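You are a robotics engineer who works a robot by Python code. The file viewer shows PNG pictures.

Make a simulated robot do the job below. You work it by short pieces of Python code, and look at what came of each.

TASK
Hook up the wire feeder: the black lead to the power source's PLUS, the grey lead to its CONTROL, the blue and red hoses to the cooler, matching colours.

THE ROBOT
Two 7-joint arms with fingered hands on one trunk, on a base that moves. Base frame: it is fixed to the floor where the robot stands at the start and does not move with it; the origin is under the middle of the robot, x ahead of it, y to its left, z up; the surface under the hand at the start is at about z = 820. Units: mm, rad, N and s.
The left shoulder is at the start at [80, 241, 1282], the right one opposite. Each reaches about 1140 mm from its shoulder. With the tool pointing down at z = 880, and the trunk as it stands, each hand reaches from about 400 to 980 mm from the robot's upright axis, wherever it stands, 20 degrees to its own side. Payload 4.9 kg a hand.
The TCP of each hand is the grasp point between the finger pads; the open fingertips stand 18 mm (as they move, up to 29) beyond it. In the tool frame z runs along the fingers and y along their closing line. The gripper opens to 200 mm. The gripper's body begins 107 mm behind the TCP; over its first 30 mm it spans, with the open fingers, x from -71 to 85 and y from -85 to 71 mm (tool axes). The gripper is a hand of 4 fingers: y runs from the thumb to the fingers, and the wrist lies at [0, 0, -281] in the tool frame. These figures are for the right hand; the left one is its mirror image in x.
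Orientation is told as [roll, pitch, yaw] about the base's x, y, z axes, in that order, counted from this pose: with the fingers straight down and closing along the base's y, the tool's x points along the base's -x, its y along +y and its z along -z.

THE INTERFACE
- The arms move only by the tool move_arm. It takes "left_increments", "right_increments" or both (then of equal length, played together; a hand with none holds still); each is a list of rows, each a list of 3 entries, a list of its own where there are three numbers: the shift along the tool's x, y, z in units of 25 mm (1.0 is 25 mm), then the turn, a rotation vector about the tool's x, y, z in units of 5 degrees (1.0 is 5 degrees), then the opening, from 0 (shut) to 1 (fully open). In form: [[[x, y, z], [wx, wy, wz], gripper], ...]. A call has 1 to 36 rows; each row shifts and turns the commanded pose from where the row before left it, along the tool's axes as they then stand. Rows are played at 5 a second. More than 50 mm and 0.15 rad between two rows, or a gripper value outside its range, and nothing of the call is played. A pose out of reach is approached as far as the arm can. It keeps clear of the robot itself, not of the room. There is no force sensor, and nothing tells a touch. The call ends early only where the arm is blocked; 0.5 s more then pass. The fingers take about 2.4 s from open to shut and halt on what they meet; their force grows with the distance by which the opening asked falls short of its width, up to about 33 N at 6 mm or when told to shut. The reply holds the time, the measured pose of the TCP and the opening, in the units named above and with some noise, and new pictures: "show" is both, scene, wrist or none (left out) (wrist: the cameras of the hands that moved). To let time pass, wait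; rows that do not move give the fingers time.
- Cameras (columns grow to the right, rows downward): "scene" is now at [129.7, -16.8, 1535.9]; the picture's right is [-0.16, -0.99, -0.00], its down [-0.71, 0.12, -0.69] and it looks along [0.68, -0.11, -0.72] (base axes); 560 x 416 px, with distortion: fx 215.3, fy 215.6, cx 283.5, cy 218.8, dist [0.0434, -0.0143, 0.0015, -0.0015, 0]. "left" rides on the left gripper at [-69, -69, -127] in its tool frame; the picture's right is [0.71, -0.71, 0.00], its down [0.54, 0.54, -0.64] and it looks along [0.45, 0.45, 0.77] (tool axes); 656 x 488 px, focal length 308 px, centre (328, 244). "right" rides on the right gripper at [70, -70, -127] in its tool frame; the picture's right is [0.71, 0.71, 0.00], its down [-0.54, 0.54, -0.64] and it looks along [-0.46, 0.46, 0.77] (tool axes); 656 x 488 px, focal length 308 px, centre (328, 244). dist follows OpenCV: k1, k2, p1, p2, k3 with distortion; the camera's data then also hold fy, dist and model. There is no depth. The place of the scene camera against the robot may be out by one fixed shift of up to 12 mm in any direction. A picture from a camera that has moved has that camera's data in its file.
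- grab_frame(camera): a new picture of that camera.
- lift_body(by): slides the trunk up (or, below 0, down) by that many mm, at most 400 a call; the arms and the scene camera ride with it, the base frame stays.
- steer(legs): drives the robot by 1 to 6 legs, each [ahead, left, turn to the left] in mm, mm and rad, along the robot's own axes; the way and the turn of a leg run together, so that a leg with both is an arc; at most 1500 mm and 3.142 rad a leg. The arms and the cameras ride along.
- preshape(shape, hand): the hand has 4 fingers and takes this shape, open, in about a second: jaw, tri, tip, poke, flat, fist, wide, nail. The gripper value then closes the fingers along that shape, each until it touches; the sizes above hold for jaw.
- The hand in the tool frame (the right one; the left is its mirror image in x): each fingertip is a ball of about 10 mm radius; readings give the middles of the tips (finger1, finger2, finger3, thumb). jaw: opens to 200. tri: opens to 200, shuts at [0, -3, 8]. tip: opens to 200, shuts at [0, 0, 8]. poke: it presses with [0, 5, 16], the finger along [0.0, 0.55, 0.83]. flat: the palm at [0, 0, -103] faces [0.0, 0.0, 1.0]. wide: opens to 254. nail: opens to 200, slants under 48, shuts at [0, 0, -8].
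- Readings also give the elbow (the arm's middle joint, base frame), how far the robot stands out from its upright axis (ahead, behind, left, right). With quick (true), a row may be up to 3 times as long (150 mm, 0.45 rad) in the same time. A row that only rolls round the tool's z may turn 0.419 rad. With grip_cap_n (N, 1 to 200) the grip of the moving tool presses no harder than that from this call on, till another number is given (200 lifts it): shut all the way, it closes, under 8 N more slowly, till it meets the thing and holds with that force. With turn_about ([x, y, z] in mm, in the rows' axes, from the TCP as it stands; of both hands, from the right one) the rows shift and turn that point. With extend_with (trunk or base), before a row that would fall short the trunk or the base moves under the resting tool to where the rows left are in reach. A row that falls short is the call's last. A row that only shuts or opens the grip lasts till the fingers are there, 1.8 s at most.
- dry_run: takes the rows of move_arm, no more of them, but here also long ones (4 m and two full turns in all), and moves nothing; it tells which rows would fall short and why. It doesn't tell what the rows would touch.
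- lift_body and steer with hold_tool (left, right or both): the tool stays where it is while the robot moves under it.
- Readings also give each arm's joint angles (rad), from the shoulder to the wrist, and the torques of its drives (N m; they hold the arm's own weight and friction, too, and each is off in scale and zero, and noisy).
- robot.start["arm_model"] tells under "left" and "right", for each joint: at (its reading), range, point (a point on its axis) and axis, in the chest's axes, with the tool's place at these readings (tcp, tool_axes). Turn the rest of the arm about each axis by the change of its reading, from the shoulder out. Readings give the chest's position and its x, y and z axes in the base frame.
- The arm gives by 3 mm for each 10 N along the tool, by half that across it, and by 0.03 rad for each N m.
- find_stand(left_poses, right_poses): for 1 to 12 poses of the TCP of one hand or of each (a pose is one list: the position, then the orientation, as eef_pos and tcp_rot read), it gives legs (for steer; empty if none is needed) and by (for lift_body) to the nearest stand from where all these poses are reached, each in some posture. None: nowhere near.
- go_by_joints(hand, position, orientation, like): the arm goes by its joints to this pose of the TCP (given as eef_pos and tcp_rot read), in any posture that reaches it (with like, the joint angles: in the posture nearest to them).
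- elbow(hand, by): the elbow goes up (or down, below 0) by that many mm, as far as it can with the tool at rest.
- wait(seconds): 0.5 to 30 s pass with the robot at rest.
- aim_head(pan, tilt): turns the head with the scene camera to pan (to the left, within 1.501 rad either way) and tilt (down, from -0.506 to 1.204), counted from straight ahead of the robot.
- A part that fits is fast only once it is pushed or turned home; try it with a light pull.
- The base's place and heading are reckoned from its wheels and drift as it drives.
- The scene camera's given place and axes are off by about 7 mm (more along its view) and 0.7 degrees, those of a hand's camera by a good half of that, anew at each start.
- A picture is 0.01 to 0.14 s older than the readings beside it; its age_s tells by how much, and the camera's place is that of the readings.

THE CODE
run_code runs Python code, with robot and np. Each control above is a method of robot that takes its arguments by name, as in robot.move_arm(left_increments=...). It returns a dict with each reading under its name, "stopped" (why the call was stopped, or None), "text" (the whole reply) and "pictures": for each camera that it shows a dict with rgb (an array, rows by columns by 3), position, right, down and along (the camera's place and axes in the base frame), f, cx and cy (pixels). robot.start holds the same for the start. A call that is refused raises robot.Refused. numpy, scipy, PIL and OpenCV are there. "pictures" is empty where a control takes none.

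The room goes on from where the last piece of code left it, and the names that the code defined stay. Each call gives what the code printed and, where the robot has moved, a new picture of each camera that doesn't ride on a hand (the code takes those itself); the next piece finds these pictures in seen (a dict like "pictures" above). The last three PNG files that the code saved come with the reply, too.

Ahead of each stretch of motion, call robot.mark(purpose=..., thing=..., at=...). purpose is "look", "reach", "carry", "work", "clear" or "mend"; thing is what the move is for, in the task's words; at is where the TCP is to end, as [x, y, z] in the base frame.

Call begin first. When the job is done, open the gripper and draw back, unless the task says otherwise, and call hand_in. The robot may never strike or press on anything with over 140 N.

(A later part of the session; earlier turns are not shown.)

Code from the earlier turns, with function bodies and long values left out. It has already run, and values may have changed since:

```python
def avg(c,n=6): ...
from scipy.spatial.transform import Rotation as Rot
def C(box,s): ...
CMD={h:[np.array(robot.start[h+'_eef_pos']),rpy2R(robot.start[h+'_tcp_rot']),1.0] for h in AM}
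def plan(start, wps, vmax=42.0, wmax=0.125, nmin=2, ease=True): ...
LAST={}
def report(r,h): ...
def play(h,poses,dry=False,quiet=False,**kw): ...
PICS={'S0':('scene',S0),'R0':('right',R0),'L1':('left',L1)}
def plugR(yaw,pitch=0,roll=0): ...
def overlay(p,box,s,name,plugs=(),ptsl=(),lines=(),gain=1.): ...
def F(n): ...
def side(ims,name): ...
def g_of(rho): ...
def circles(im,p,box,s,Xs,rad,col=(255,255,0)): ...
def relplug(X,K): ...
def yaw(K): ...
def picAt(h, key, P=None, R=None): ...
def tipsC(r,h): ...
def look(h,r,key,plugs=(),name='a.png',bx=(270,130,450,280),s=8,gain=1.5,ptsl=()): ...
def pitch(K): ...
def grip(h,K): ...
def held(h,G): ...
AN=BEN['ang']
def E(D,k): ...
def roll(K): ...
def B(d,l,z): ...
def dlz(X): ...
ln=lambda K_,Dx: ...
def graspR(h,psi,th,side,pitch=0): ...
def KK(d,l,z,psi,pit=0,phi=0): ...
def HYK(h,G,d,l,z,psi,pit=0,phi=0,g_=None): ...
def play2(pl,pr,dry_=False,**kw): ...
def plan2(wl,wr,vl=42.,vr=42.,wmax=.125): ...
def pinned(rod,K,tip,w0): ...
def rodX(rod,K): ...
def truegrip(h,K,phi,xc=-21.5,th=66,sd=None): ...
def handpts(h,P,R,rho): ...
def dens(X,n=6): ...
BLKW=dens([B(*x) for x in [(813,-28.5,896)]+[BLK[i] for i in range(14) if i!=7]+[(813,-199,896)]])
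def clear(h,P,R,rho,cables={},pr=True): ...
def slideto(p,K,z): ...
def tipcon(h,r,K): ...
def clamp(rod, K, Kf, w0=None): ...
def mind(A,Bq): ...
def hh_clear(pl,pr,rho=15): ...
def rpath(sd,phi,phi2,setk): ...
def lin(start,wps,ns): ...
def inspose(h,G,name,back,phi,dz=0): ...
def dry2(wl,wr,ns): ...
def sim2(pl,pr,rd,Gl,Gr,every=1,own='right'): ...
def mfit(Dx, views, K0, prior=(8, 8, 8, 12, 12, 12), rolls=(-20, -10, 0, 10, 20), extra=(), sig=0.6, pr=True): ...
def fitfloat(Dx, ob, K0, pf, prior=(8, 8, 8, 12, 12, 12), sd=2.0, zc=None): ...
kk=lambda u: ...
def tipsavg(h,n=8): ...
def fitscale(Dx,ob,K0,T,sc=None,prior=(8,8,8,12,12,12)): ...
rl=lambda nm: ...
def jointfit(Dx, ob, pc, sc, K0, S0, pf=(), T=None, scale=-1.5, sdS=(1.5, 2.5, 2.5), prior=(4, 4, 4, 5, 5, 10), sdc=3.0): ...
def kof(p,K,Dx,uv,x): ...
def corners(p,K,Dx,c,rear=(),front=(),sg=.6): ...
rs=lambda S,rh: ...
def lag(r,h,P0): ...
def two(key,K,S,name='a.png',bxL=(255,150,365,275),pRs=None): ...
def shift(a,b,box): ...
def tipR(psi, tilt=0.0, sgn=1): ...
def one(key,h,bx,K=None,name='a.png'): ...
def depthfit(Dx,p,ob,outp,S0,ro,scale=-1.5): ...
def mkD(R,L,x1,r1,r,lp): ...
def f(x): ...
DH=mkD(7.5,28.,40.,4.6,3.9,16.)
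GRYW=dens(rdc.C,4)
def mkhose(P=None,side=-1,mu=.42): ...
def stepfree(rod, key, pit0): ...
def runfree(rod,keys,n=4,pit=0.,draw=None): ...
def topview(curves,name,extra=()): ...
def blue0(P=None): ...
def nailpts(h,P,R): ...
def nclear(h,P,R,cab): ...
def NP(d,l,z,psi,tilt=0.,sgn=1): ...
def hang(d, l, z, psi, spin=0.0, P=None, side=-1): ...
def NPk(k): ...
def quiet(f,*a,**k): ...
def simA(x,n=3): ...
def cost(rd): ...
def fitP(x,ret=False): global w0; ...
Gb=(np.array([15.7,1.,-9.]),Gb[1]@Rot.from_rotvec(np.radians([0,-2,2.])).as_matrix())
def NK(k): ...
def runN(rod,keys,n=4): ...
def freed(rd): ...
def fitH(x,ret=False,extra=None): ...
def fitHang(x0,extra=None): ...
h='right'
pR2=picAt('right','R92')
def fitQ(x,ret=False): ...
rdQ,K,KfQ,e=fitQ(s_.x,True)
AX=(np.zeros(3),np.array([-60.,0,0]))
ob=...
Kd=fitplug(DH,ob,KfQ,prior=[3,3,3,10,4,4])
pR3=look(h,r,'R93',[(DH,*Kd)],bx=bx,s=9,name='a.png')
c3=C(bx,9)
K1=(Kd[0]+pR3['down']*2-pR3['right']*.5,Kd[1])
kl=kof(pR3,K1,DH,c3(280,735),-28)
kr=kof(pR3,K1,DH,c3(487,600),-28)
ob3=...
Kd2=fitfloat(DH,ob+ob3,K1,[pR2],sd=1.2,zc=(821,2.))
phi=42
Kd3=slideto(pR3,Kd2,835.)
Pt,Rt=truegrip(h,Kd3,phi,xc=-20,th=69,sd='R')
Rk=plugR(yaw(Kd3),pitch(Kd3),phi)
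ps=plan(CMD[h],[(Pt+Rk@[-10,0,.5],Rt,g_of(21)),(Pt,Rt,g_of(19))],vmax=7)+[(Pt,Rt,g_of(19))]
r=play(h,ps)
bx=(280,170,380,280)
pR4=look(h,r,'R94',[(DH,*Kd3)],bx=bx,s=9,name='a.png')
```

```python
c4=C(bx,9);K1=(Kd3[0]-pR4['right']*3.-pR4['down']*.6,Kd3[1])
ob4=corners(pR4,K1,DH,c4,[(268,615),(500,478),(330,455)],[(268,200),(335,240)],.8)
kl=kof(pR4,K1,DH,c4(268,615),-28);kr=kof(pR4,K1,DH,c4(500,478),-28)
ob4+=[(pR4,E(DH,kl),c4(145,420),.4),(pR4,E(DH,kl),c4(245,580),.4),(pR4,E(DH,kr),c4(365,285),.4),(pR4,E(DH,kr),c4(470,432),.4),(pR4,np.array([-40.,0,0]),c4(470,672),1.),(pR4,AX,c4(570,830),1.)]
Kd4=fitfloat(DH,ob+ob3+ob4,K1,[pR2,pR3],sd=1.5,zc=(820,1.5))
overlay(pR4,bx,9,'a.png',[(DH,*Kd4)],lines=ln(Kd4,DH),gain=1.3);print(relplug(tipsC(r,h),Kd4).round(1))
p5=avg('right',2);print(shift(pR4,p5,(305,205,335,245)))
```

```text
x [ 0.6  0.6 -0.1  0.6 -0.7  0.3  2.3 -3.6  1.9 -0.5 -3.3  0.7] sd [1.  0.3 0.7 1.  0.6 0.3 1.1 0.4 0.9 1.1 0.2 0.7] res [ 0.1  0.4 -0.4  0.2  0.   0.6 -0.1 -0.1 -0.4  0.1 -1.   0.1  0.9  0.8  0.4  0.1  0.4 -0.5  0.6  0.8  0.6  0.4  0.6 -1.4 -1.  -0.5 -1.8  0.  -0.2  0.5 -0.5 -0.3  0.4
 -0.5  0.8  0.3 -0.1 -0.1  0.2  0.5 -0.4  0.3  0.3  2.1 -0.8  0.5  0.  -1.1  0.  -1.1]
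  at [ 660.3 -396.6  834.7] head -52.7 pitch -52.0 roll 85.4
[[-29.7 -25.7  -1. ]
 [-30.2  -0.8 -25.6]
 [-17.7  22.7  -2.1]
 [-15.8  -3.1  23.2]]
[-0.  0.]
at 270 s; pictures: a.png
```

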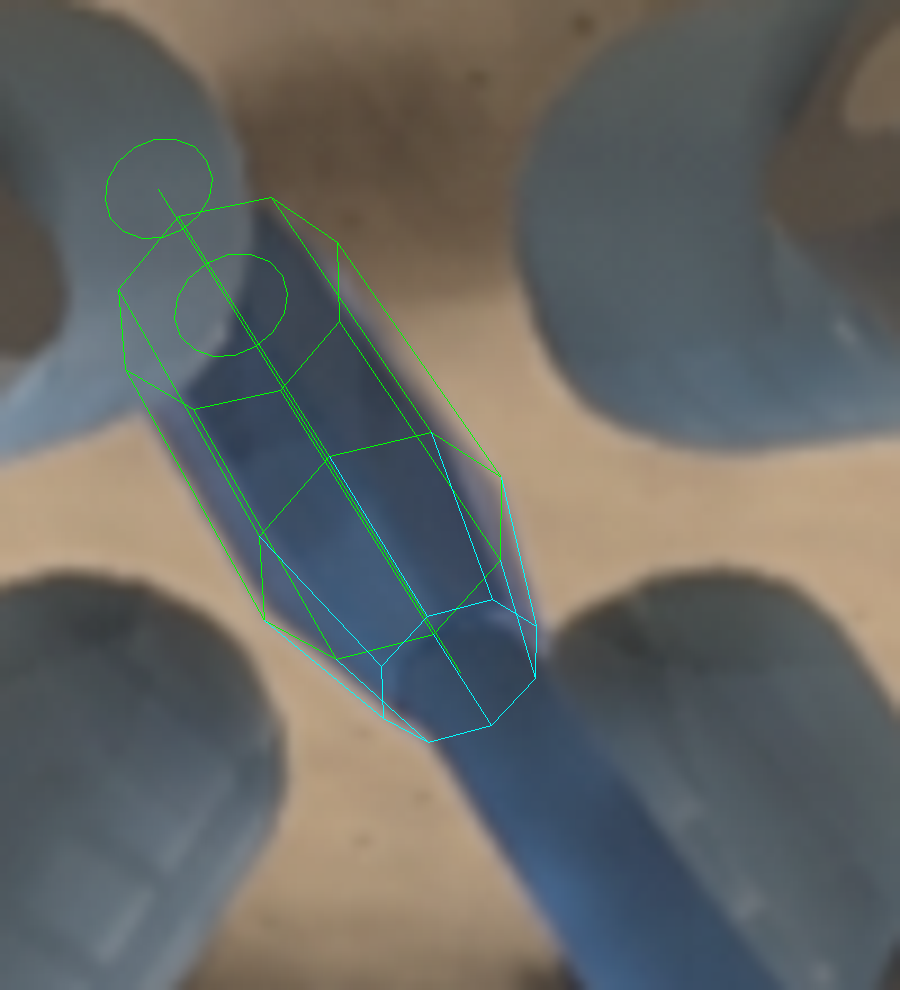

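```python
Pt2=CMD[h][0]+Kd4[1]@np.array([2.6,1.7,1.4])
r=play(h,[(Pt2,Rt,g_of(18)),(Pt2,Rt,g_of(17))],quiet=True);r=play(h,[(Pt2,Rt,0.)]*2,grip_cap_n=16)
```

```text
right t 271.5 stopped None pos [ 717.2 -225.2  859.2] err [0.15 2.02 2.07] rot err deg [ 0.23 -0.25 -0.07] w 27.9
  q [0.744, 0.773, -1.969, 1.92, 0.25, -1.599, 0.541] elbow [568.1, -627.5, 1149.0] chest z 1478.8
  tips [[15.4, -0.2, 3.0], [-0.1, 14.0, 3.1], [-15.8, -0.2, 3.2], [-0.3, -17.6, 5.0]]
at 272 s; pictures: scene
```

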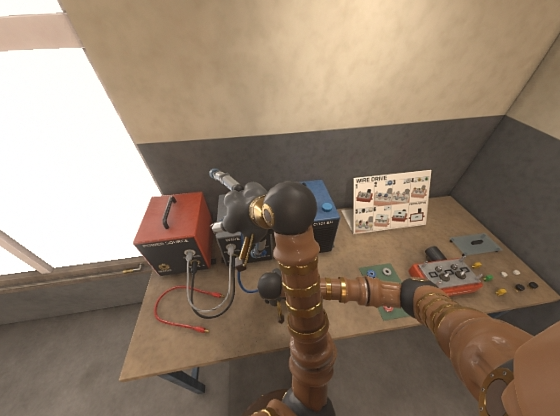

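```python
bx=(285,175,375,275);pR5=look(h,r,'R95',[(DH,*Kd4)],bx=bx,s=10,name=None);side([overlay(pR5,bx,10,None,gain=1.5),circles(overlay(pR5,bx,10,None,[(DH,*Kd4)],gain=1.5),pR5,bx,10,tipsC(r,h),10)],'a.png');tipcon(h,r,Kd4)
```

```text
cam-derived err [-1.05  2.08  2.2 ]
  tips x [-28.1 -27.7 -19.8 -17.5] radial [13.9 12.8 16.2 17.3]
at 274 s; pictures: a.png
```

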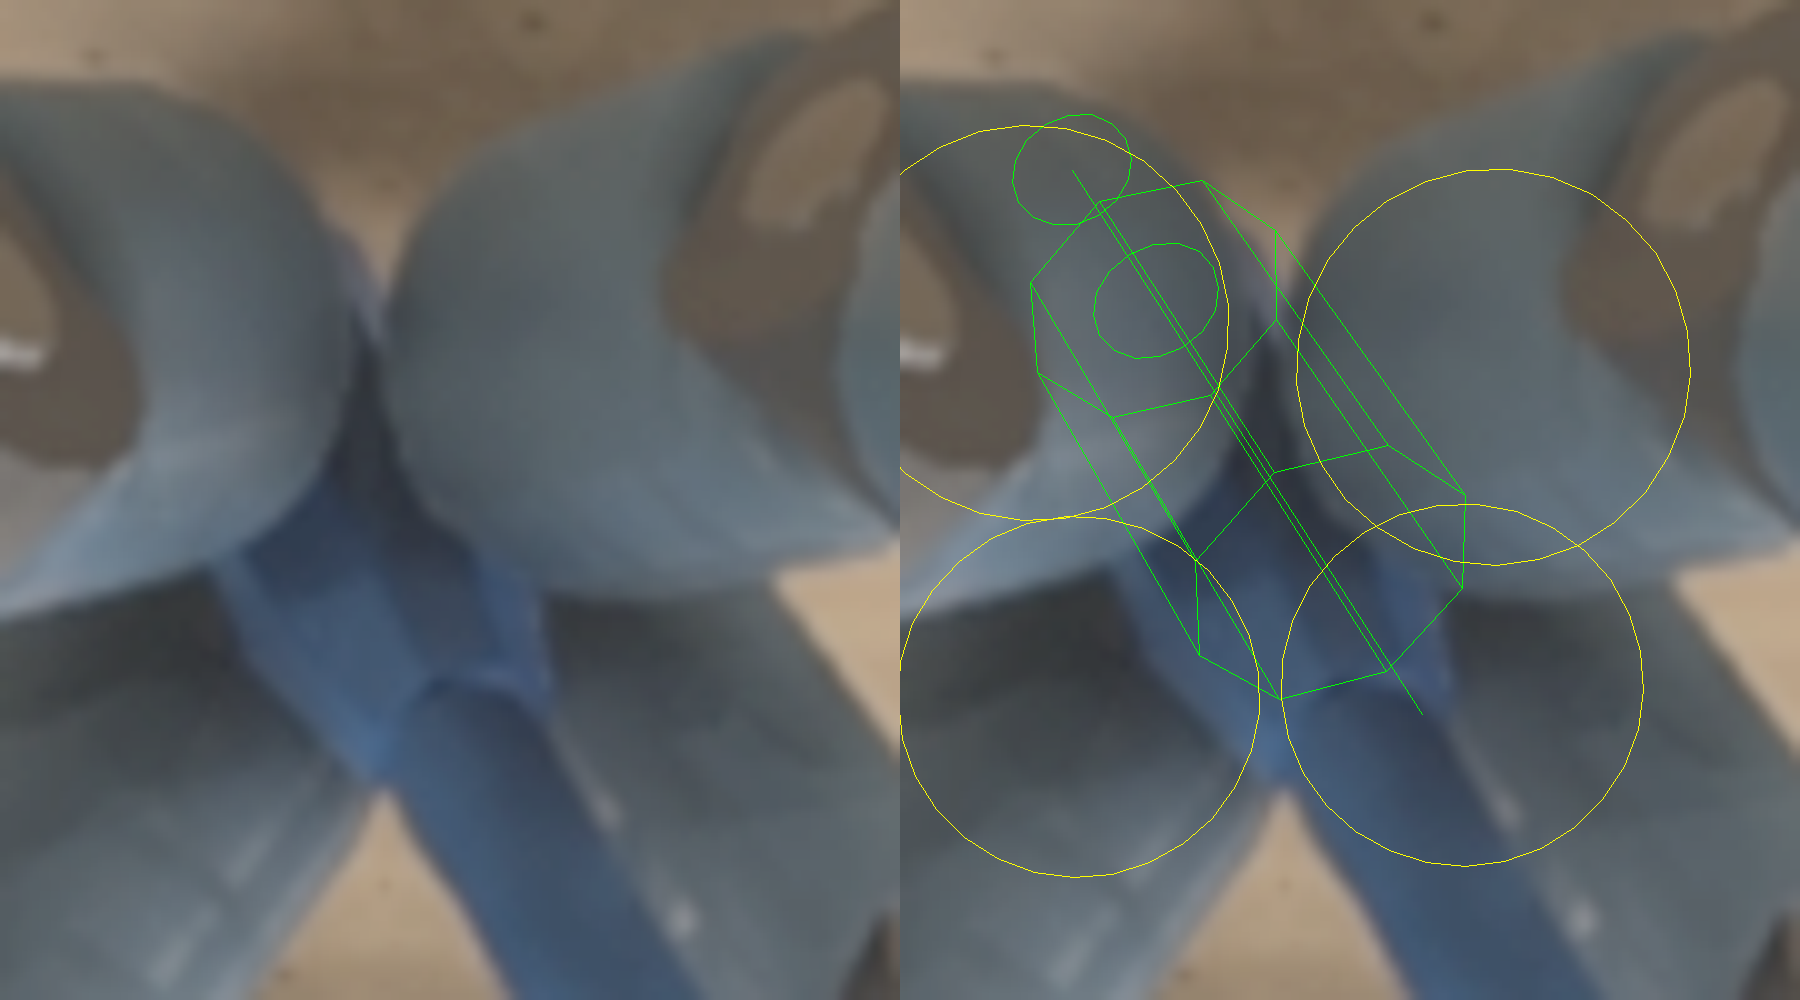

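```python
r=robot.wait(seconds=.5);LAST['r']=r;report(r,'right');report(r,'left')
pR5=look(h,r,'R96',name=None);overlay(pR5,(0,0,656,488),2,'a.png',gain=1.4)
```

```text
right t 277.4 stopped None pos [ 717.2 -225.2  859.3] err [0.15 2.02 2.17] rot err deg [ 0.23 -0.25 -0.07] w 28.0
  q [0.744, 0.773, -1.969, 1.92, 0.25, -1.599, 0.541] elbow [568.1, -627.5, 1149.0] chest z 1478.8
  tips [[15.4, -0.2, 3.0], [-0.1, 14.0, 3.1], [-15.8, -0.2, 3.2], [-0.3, -17.6, 5.0]]
left t 277.4 stopped None pos [ 683.6 -124.  1323.2] err [-0.05 -0.32  0.02] rot err deg [0.   0.05 0.02] w 11.0
  q [-1.452, 0.679, 0.733, 2.344, -1.344, -1.789, -1.396] elbow [309.4, -318.1, 1152.3] chest z 1478.8
  tips [[-115.7, -0.5, 6.3], [-0.1, 14.7, -8.0], [115.8, 0.1, 6.2], [-0.2, -14.2, -8.1]]
  cam-derived err [-1.06  2.08  2.2 ]
at 278 s; pictures: scene, a.png
```

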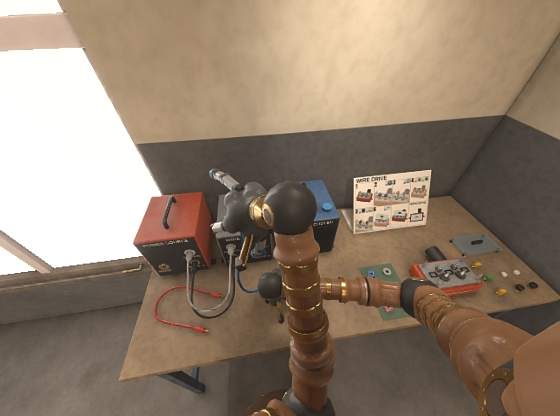

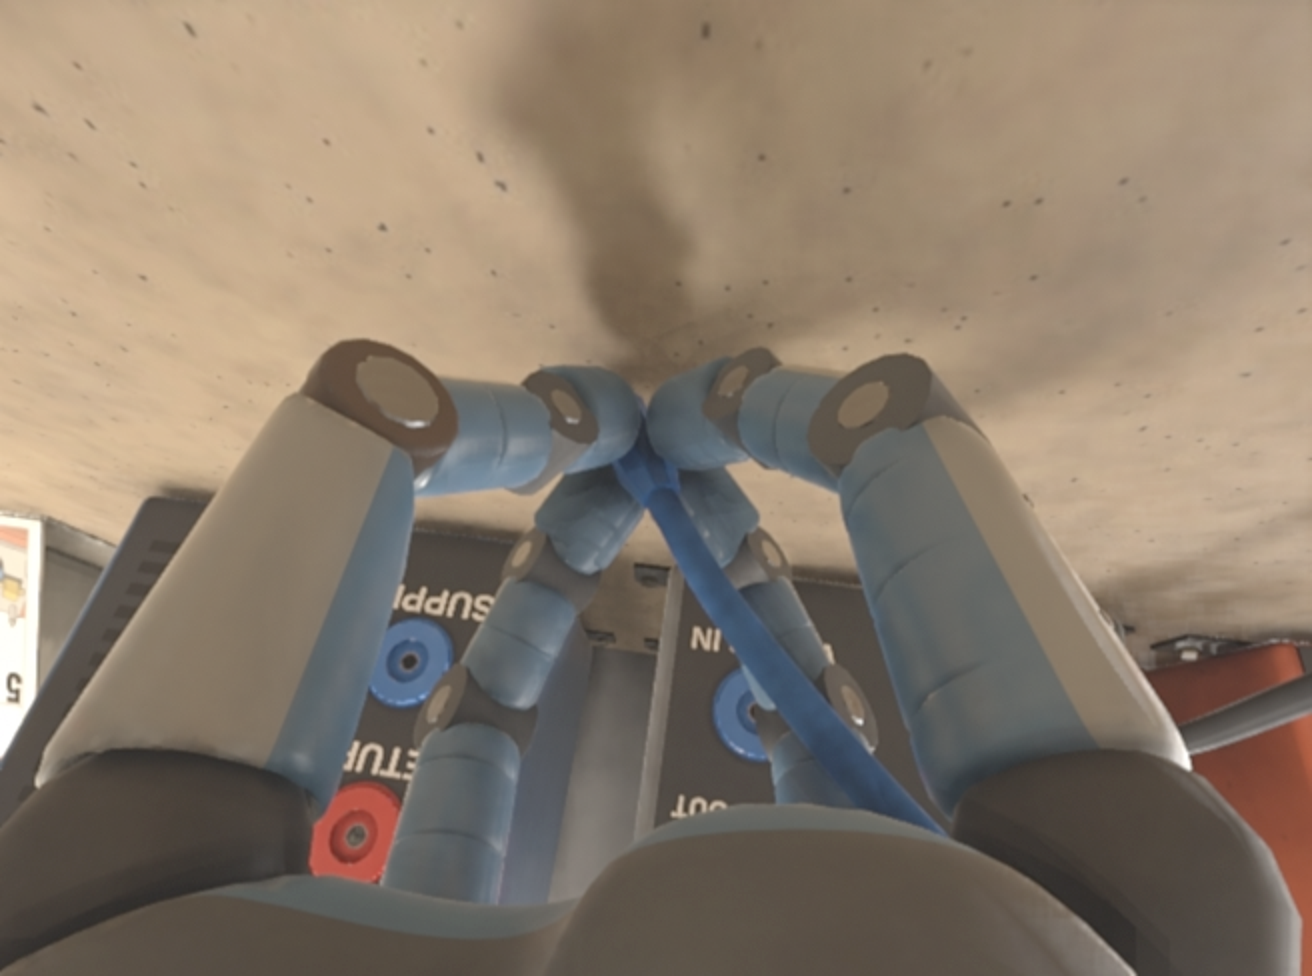

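```python
robot.mark(purpose='mend',thing='blue hose',at=[float(x) for x in Pt2])
Pt3=Pt2+np.array([.3,-1.,-.8])-Kd4[1][:,0]*.5
r=play(h,[(Pt3,Rt,g_of(23))]*4,quiet=True);print(r[h+'_grip_width'],r[h+'_fingertips'])
r=play(h,[(Pt3,Rt,0.)]*2,grip_cap_n=16)
```

```text
45.8 [[33.1, -0.4, 7.7], [-0.3, 31.9, 8.4], [-32.0, 0.3, 8.6], [0.0, -31.6, 8.1]]
right t 281.3 stopped None pos [ 718.4 -227.   859.7] err [1.28 1.02 2.98] rot err deg [ 0.2  -0.3  -0.07] w 13.5
  q [0.747, 0.775, -1.97, 1.922, 0.248, -1.599, 0.541] elbow [569.5, -630.0, 1146.6] chest z 1478.8
  tips [[16.3, 0.2, 7.8], [0.0, 13.7, 7.8], [-15.0, 0.3, 7.7], [-0.4, -16.3, 6.3]]
at 281 s; pictures: scene
```

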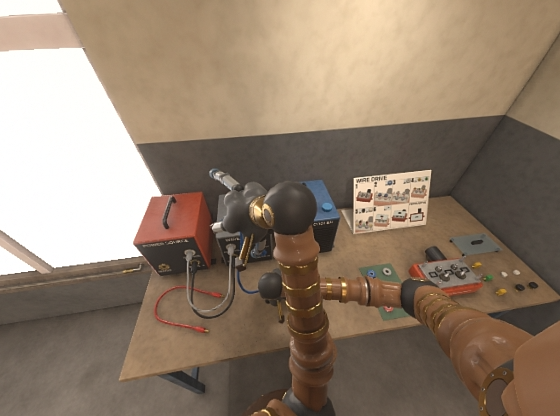

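```python
bx=(285,175,375,275);pR5=look(h,r,'R97',[(DH,*Kd4)],bx=bx,s=10,name=None);side([overlay(pR5,bx,10,None,gain=1.7),circles(overlay(pR5,bx,10,None,[(DH,*Kd4)],gain=1.5),pR5,bx,10,tipsC(r,h),10)],'a.png');tipcon(h,r,Kd4)
```

```text
cam-derived err [0.81 0.53 1.13]
  tips x [-23.3 -22.6 -15.3 -16. ] radial [15.8 13.  14.5 16.3]
at 281 s; pictures: a.png
```

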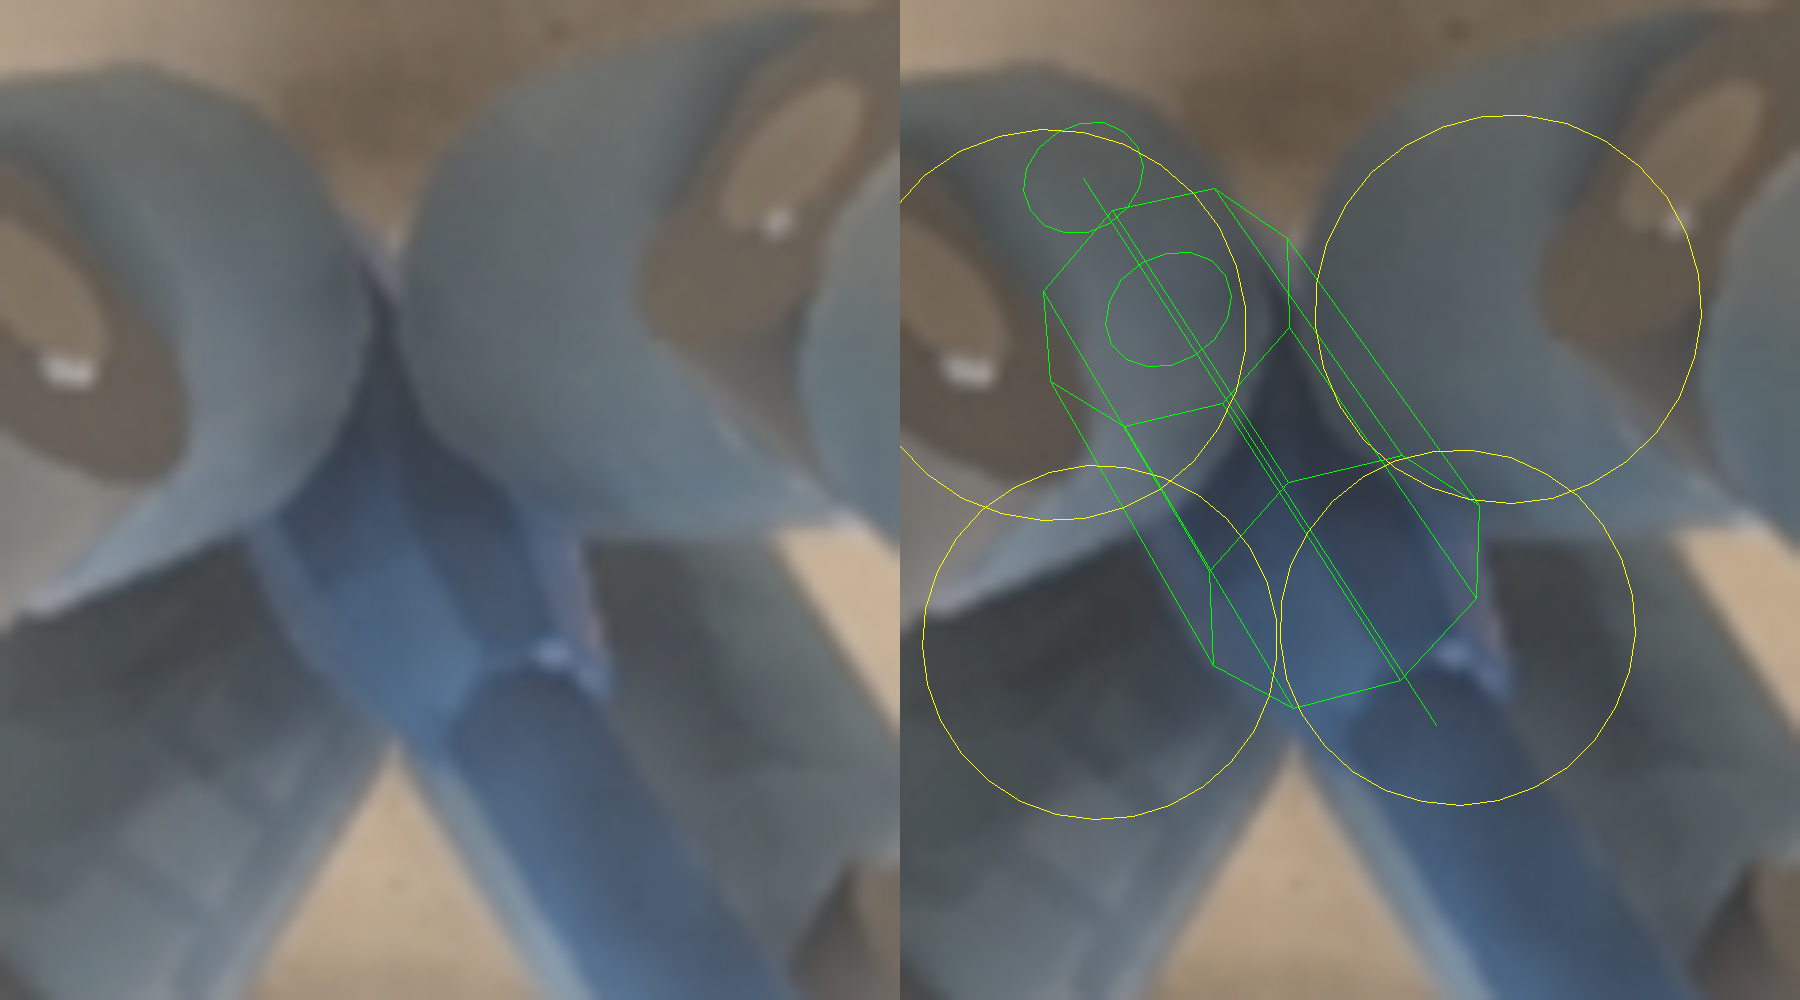

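```python
Kb2=(Kd4[0]+Kd4[1]@np.array([0,-.4,.6]),Kd4[1]);GB2=grip('right',Kb2);print(GB2,roll((0,graspR('right',AN,70,'R')@GB2[1])))
PH=[.16,.1,.9,1.1]
mkB=lambda:mkhose(PH,side=1)
def scanH(key,tips,side=1):
    out=[];K=KK(*key);w=np.zeros((21,3))
    for d,l in tips:
        rd=mkhose(PH,side);pinned(rd,K,B(d,l,826),w);w=rd.w;Kf=rodX(rd,K);Nz=rd.prev[1].sum();Fh=np.hypot(*rd.Fy[:2])
        print((d,l),'free',dlz(Kf[0]).round(),'head %.0f pitch %.0f roll %.0f'%(yaw(Kf)-AN,pitch(Kf),roll(Kf)),'N %.2f Fh %.2f ratio %.2f'%(Nz,Fh,Fh/max(Nz,1e-3)),'apex',dlz(rd.X[10]).round(),rd.M.round(3));out.append(rd)
    return out
for key in [(745,-600,1180,-22,-15,20),(745,-600,1200,-22,-15,20),(730,-610,1000,-12,-12,30),(730,-610,950,-12,-8,30)]:
    print(key);scanH(key,[(640,-370),(660,-380),(650,-400),(690,-370)])
```

```text
(array([-4.6 , -5.47, 25.43]), array([[-0.26, -0.97,  0.03],
       [-0.27,  0.05, -0.96],
       [ 0.93, -0.26, -0.27]])) 44.33162680371004
(745, -600, 1180, -22, -15, 20)
(640, -370) free [ 635. -377.  834.] head 56 pitch -42 roll -66 N 0.07 Fh 0.03 ratio 0.35 apex [ 540. -550. 1037.] [-0.02 -0.07  0.03]
(660, -380) free [ 654. -387.  834.] head 48 pitch -42 roll -67 N 0.07 Fh 0.02 ratio 0.32 apex [ 540. -545. 1038.] [-0.02 -0.07  0.03]
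(650, -400) free [ 644. -406.  834.] head 44 pitch -44 roll -68 N 0.10 Fh 0.05 ratio 0.48 apex [ 531. -552. 1046.] [-0.02 -0.07  0.03]
(690, -370) free [ 684. -377.  834.] head 45 pitch -40 roll -69 N 0.04 Fh 0.01 ratio 0.34 apex [ 553. -532. 1031.] [-0.02 -0.08  0.02]
(745, -600, 1200, -22, -15, 20)
(640, -370) free [ 636. -377.  835.] head 60 pitch -47 roll -66 N 0.03 Fh 0.02 ratio 0.63 apex [ 550. -544. 1049.] [-0.02 -0.08  0.03]
(660, -380) free [ 655. -386.  835.] head 52 pitch -47 roll -68 N 0.03 Fh 0.01 ratio 0.40 apex [ 551. -540. 1050.] [-0.02 -0.08  0.02]
(650, -400) free [ 645. -406.  835.] head 47 pitch -49 roll -69 N 0.06 Fh 0.03 ratio 0.42 apex [ 540. -548. 1057.] [-0.02 -0.07  0.03]
(690, -370) free [ 684. -376.  836.] head 48 pitch -45 roll -70 N 0.00 Fh 0.04 ratio 40.82 apex [ 563. -528. 1044.] [-0.02 -0.08  0.02]
(730, -610, 1000, -12, -12, 30)
(640, -370) free [ 632. -378.  829.] head 45 pitch 2 roll -54 N 0.18 Fh 0.10 ratio 0.55 apex [ 499. -599.  877.] [-0.02 -0.05  0.04]
(660, -380) free [ 651. -388.  829.] head 39 pitch 2 roll -54 N 0.18 Fh 0.10 ratio 0.55 apex [ 499. -594.  878.] [-0.02 -0.05  0.04]
(650, -400) free [ 641. -407.  829.] head 37 pitch 2 roll -53 N 0.18 Fh 0.13 ratio 0.72 apex [ 494. -609.  883.] [-0.02 -0.05  0.05]
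(690, -370) free [ 680. -377.  829.] head 35 pitch 2 roll -54 N 0.17 Fh 0.06 ratio 0.34 apex [ 505. -571.  874.] [-0.02 -0.05  0.04]
(730, -610, 950, -12, -8, 30)
(640, -370) free [ 630. -377.  829.] head 36 pitch 1 roll -32 N 0.25 Fh 0.10 ratio 0.39 apex [ 479. -586.  853.] [-0.01 -0.04  0.04]
(660, -380) free [ 650. -386.  829.] head 30 pitch 2 roll -32 N 0.24 Fh 0.10 ratio 0.39 apex [ 480. -579.  853.] [-0.01 -0.04  0.04]
(650, -400) free [ 639. -406.  829.] head 28 pitch 2 roll -32 N 0.24 Fh 0.13 ratio 0.53 apex [ 477. -596.  855.] [-0.01 -0.04  0.04]
(690, -370) free [ 679. -375.  829.] head 26 pitch 1 roll -32 N 0.24 Fh 0.06 ratio 0.24 apex [ 487. -553.  851.] [-0.01 -0.04  0.03]
at 281 s; pictures: none, as the robot has not moved
```

```python
def NR(d,l,z,psi,tilt,ro=0.):
    R=plugR(AN+psi,tilt,ro)@np.diag([1.,-1,-1]);return (B(d,l,z)+R[:,2]*7.5,R,0.)
Gb=(Gb[0],Gb[1]@Rot.from_rotvec(np.radians([0,-4,-1.])).as_matrix())
wl=[NR(632,-275,1300,30,48),NR(620,-280,1150,28,42,-5),NR(630,-315,980,27,22,-12),NR(650,-350,868,26,-1,-12)]
wr=[HYK('right',GB2,668,-450,880,-45,-45,75),HYK('right',GB2,690,-560,915,-28,-22,55),HYK('right',GB2,712,-605,915,-15,-10,35),HYK('right',GB2,722,-612,910,-10,-6,22)]
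pl,pr=plan2(wl,wr,34,34,.1);print(len(pl))
rdc=mkhose(PH,-1);rdc.w=rdQ.w.copy()
def simN(pl,pr,rd,Gl,Gr,every=1):
    for a,b in list(zip(pl,pr))[::every]:
        Kl=(a[0]+a[1]@Gl[0],a[1]@Gl[1]);Kr=(b[0]+b[1]@Gr[0],b[1]@Gr[1]);clamp(rd,Kl,Kr);Cc=dens(rd.C[1:-1],3)
        Xh,rh=handpts('right',b[0],b[1],12);Xn,rn=nailpts('left',a[0],a[1]);cr=clear('right',b[0],b[1],12,{'g':Cc},False)
        print(dlz(Kl[0]).round(),dlz(Kr[0]).round(),'M',rd.M.round(3),rd.M2.round(2),'F %.2f'%np.linalg.norm(rd.F),'hose-loops %.0f'%(mind(Cc,np.r_[BLKW,GRYW])-8),'L',nclear('left',a[0],a[1],{'loops':np.r_[BLKW,GRYW],'hose':Cc}),'R',{k:round(v) for k,v in cr.items() if k!='black'},'hh %.0f'%(np.linalg.norm(Xh[:,None]-Xn[None],axis=2)-rh[:,None]-rn[None]).min())
simN(pl,pr,rdc,Gb,GB2);play2(pl,pr,True);
```

```text
20
[ 643. -274. 1329.] [ 661. -404.  842.] M [ 0.01 -0.02 -0.01] [-0.    0.    0.01] F 0.49 hose-loops 126 L {'bench': 382, 'loops': 300, 'hose': 29} R {'bench': 19, 'box': 134, 'g': 6} hh 54
[ 640. -271. 1307.] [ 663. -417.  855.] M [ 0.01 -0.02 -0.01] [-0.   -0.    0.02] F 0.36 hose-loops 134 L {'bench': 362, 'loops': 284, 'hose': 29} R {'bench': 32, 'box': 129, 'g': 11} hh 31
[ 637. -271. 1280.] [ 665. -434.  870.] M [ 0.01 -0.02 -0.02] [-0.   -0.    0.03] F 0.28 hose-loops 144 L {'bench': 337, 'loops': 266, 'hose': 29} R {'bench': 45, 'box': 124, 'g': 12} hh 18
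[ 635. -271. 1253.] [ 668. -450.  880.] M [ 0.01 -0.01 -0.02] [-0.   -0.01  0.04] F 0.25 hose-loops 152 L {'bench': 312, 'loops': 248, 'hose': 29} R {'bench': 54, 'box': 121, 'g': 13} hh 20
[ 633. -272. 1227.] [ 671. -467.  887.] M [ 0.   -0.01 -0.02] [-0.   -0.01  0.04] F 0.23 hose-loops 157 L {'bench': 286, 'loops': 231, 'hose': 28} R {'bench': 60, 'box': 119, 'g': 13} hh 26
[ 631. -273. 1200.] [ 674. -484.  894.] M [ 0.   -0.01 -0.02] [-0.   -0.01  0.04] F 0.22 hose-loops 156 L {'bench': 261, 'loops': 215, 'hose': 27} R {'bench': 66, 'box': 118, 'g': 13} hh 34
[ 630. -275. 1173.] [ 676. -500.  900.] M [ 0.   -0.01 -0.02] [-0.   -0.02  0.04] F 0.22 hose-loops 152 L {'bench': 237, 'loops': 200, 'hose': 25} R {'bench': 70, 'box': 118, 'g': 13} hh 44
[ 630. -277. 1146.] [ 679. -516.  905.] M [ 0.   -0.01 -0.02] [-0.01 -0.02  0.05] F 0.21 hose-loops 149 L {'bench': 213, 'loops': 189, 'hose': 24} R {'bench': 74, 'box': 119, 'g': 13} hh 54
[ 631. -281. 1119.] [ 682. -532.  909.] M [ 0.   -0.01 -0.02] [-0.01 -0.02  0.05] F 0.20 hose-loops 149 L {'bench': 190, 'loops': 176, 'hose': 22} R {'bench': 77, 'box': 120, 'g': 13} hh 60
[ 632. -285. 1093.] [ 686. -546.  913.] M [-0.   -0.01 -0.01] [-0.01 -0.03  0.04] F 0.19 hose-loops 150 L {'bench': 169, 'loops': 156, 'hose': 21} R {'bench': 79, 'box': 120, 'g': 13} hh 70
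[ 634. -291. 1066.] [ 689. -558.  915.] M [-0.   -0.01 -0.01] [-0.01 -0.03  0.04] F 0.19 hose-loops 148 L {'bench': 149, 'loops': 136, 'hose': 20} R {'bench': 80, 'box': 119, 'g': 14} hh 80
[ 637. -297. 1040.] [ 693. -569.  916.] M [-0.   -0.01 -0.01] [-0.01 -0.03  0.04] F 0.18 hose-loops 143 L {'bench': 129, 'loops': 118, 'hose': 20} R {'bench': 81, 'box': 116, 'g': 14} hh 91
[ 640. -303. 1013.] [ 698. -580.  916.] M [-0.   -0.01 -0.01] [-0.01 -0.04  0.04] F 0.17 hose-loops 141 L {'bench': 111, 'loops': 90, 'hose': 19} R {'bench': 80, 'box': 113, 'g': 14} hh 104
[ 643. -309.  987.] [ 702. -589.  916.] M [-0.   -0.01 -0.  ] [-0.01 -0.04  0.04] F 0.16 hose-loops 143 L {'bench': 93, 'loops': 68, 'hose': 19} R {'bench': 80, 'box': 110, 'g': 14} hh 114
[ 646. -316.  960.] [ 706. -597.  916.] M [-0.   -0.01  0.  ] [-0.01 -0.04  0.03] F 0.14 hose-loops 148 L {'bench': 76, 'loops': 56, 'hose': 17} R {'bench': 78, 'box': 107, 'g': 14} hh 116
[ 651. -323.  935.] [ 710. -603.  915.] M [-0.   -0.01  0.  ] [-0.01 -0.04  0.03] F 0.11 hose-loops 153 L {'bench': 62, 'loops': 61, 'hose': 15} R {'bench': 73, 'box': 104, 'g': 14} hh 118
[ 655. -330.  912.] [ 714. -607.  914.] M [-0.   -0.01  0.01] [-0.01 -0.04  0.02] F 0.10 hose-loops 159 L {'bench': 50, 'loops': 69, 'hose': 13} R {'bench': 66, 'box': 101, 'g': 13} hh 118
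[ 659. -336.  891.] [ 718. -610.  912.] M [-0.   -0.01  0.01] [-0.01 -0.04  0.02] F 0.09 hose-loops 166 L {'bench': 41, 'loops': 74, 'hose': 12} R {'bench': 59, 'box': 98, 'g': 13} hh 118
[ 663. -341.  876.] [ 721. -612.  911.] M [-0.   -0.01  0.01] [-0.01 -0.04  0.02] F 0.08 hose-loops 172 L {'bench': 35, 'loops': 77, 'hose': 11} R {'bench': 54, 'box': 96, 'g': 13} hh 119
[ 664. -344.  869.] [ 722. -612.  910.] M [-0.   -0.    0.01] [-0.01 -0.04  0.01] F 0.08 hose-loops 175 L {'bench': 27, 'loops': 77, 'hose': 11} R {'bench': 51, 'box': 95, 'g': 13} hh 119
20 ['every row is in reach']
at 281 s; pictures: scene
```

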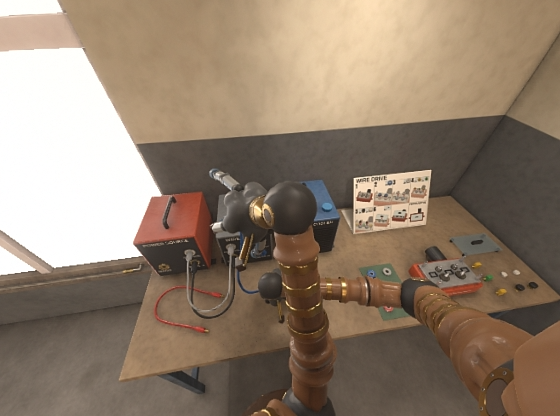

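```python
wl=[NR(634,-258,1300,30,48),NR(622,-262,1150,28,42,-5),NR(630,-310,980,27,22,-12),NR(648,-348,870,26,1,-11),NR(650,-350,844,26,0,-10)]
wr=[HYK('right',GB2,668,-465,866,-44,-44,73),HYK('right',GB2,690,-570,908,-28,-22,55),HYK('right',GB2,712,-605,912,-15,-10,35),HYK('right',GB2,722,-612,906,-10,-6,22)]
pl,pr=plan2(wl,wr,33,33,.1);pl=pl[:-1]+lin(pl[-2],[pl[-1]],[2]);pr=pr+[pr[-1]]
rdc.w=rdQ.w.copy();simN(pl[:6]+pl[-3:],pr[:6]+pr[-3:],rdc,Gb,GB2) if False else None
def hhn(a,b): Xh,rh=handpts('right',b[0],b[1],12);Xn,rn=nailpts('left',a[0],a[1]);return (np.linalg.norm(Xh[:,None]-Xn[None],axis=2)-rh[:,None]-rn[None]).min()
print([round(hhn(a,b)) for a,b in zip(pl,pr)],[round(a[0][2]) for a in pl[-6:]])
x=play2(pl,pr,True)
if 'every row' in x['text'] and min(hhn(a,b) for a,b in zip(pl,pr))>28:
    robot.mark(purpose='carry',thing='blue hose',at=[float(x) for x in wl[-1][0]]);r=play2(pl,pr)
```

```text
[63, 55, 45, 47, 53, 62, 72, 82, 87, 94, 101, 108, 116, 120, 118, 117, 117, 117, 116, 115, 115] [917, 895, 868, 847, 842, 837]
21 ['every row is in reach']
left t 286.0 stopped None pos [ 708.5 -194.1  837.6] err [-1.32 -0.49  0.99] rot err deg [-0.79  1.2   0.02] w 11.4
  q [-1.314, 0.239, 1.037, 1.712, -0.061, -1.731, -0.845] elbow [267.2, -137.6, 1051.1] chest z 1478.4
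  tips [[-116.8, 1.0, 5.7], [-0.1, 13.9, -8.3], [115.8, 0.1, 6.2], [-0.3, -15.2, -9.1]]
right t 286.0 stopped None pos [ 814.4 -429.9  912. ] err [1.62 1.35 0.86] rot err deg [-0.05 -0.26  0.01] w 13.5
  q [0.873, 1.185, -2.529, 2.014, -0.325, -1.62, -0.571] elbow [623.9, -732.8, 1281.1] chest z 1478.4
  tips [[16.3, 0.2, 7.8], [0.4, 14.5, 6.9], [-13.1, 1.6, 7.9], [0.3, -14.2, 7.5]]
at 286 s; pictures: scene
```

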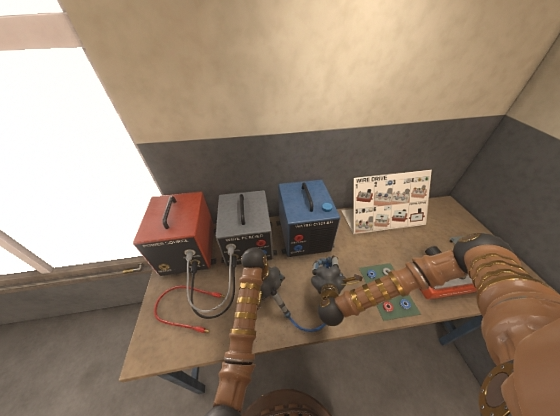

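```python
PICS['L98']=('left',avg('left',3));PICS['R98']=('right',avg('right',3));PICS['S98']=('scene',avg('scene',3));pL=picAt('left','L98');pR=picAt('right','R98')
for a,b in list(zip(pl,pr))[::2]+[(pl[-1],pr[-1])]: clamp(rdc,(a[0]+a[1]@Gb[0],a[1]@Gb[1]),(b[0]+b[1]@GB2[0],b[1]@GB2[1]))
lines=list(zip(rdc.C[:-1],rdc.C[1:]))
overlay(pL,(0,0,656,488),2,'a.png',[(DH,*held('left',Gb)),(DH,*held('right',GB2))],gain=1.3);overlay(pR,(0,0,656,488),2,'b.png',[(DH,*held('left',Gb)),(DH,*held('right',GB2))],gain=1.3)
overlay(F('S98'),(170,200,410,380),6,'c.png',lines=lines)
```

```text
at 289 s; pictures: a.png, b.png, c.png
```

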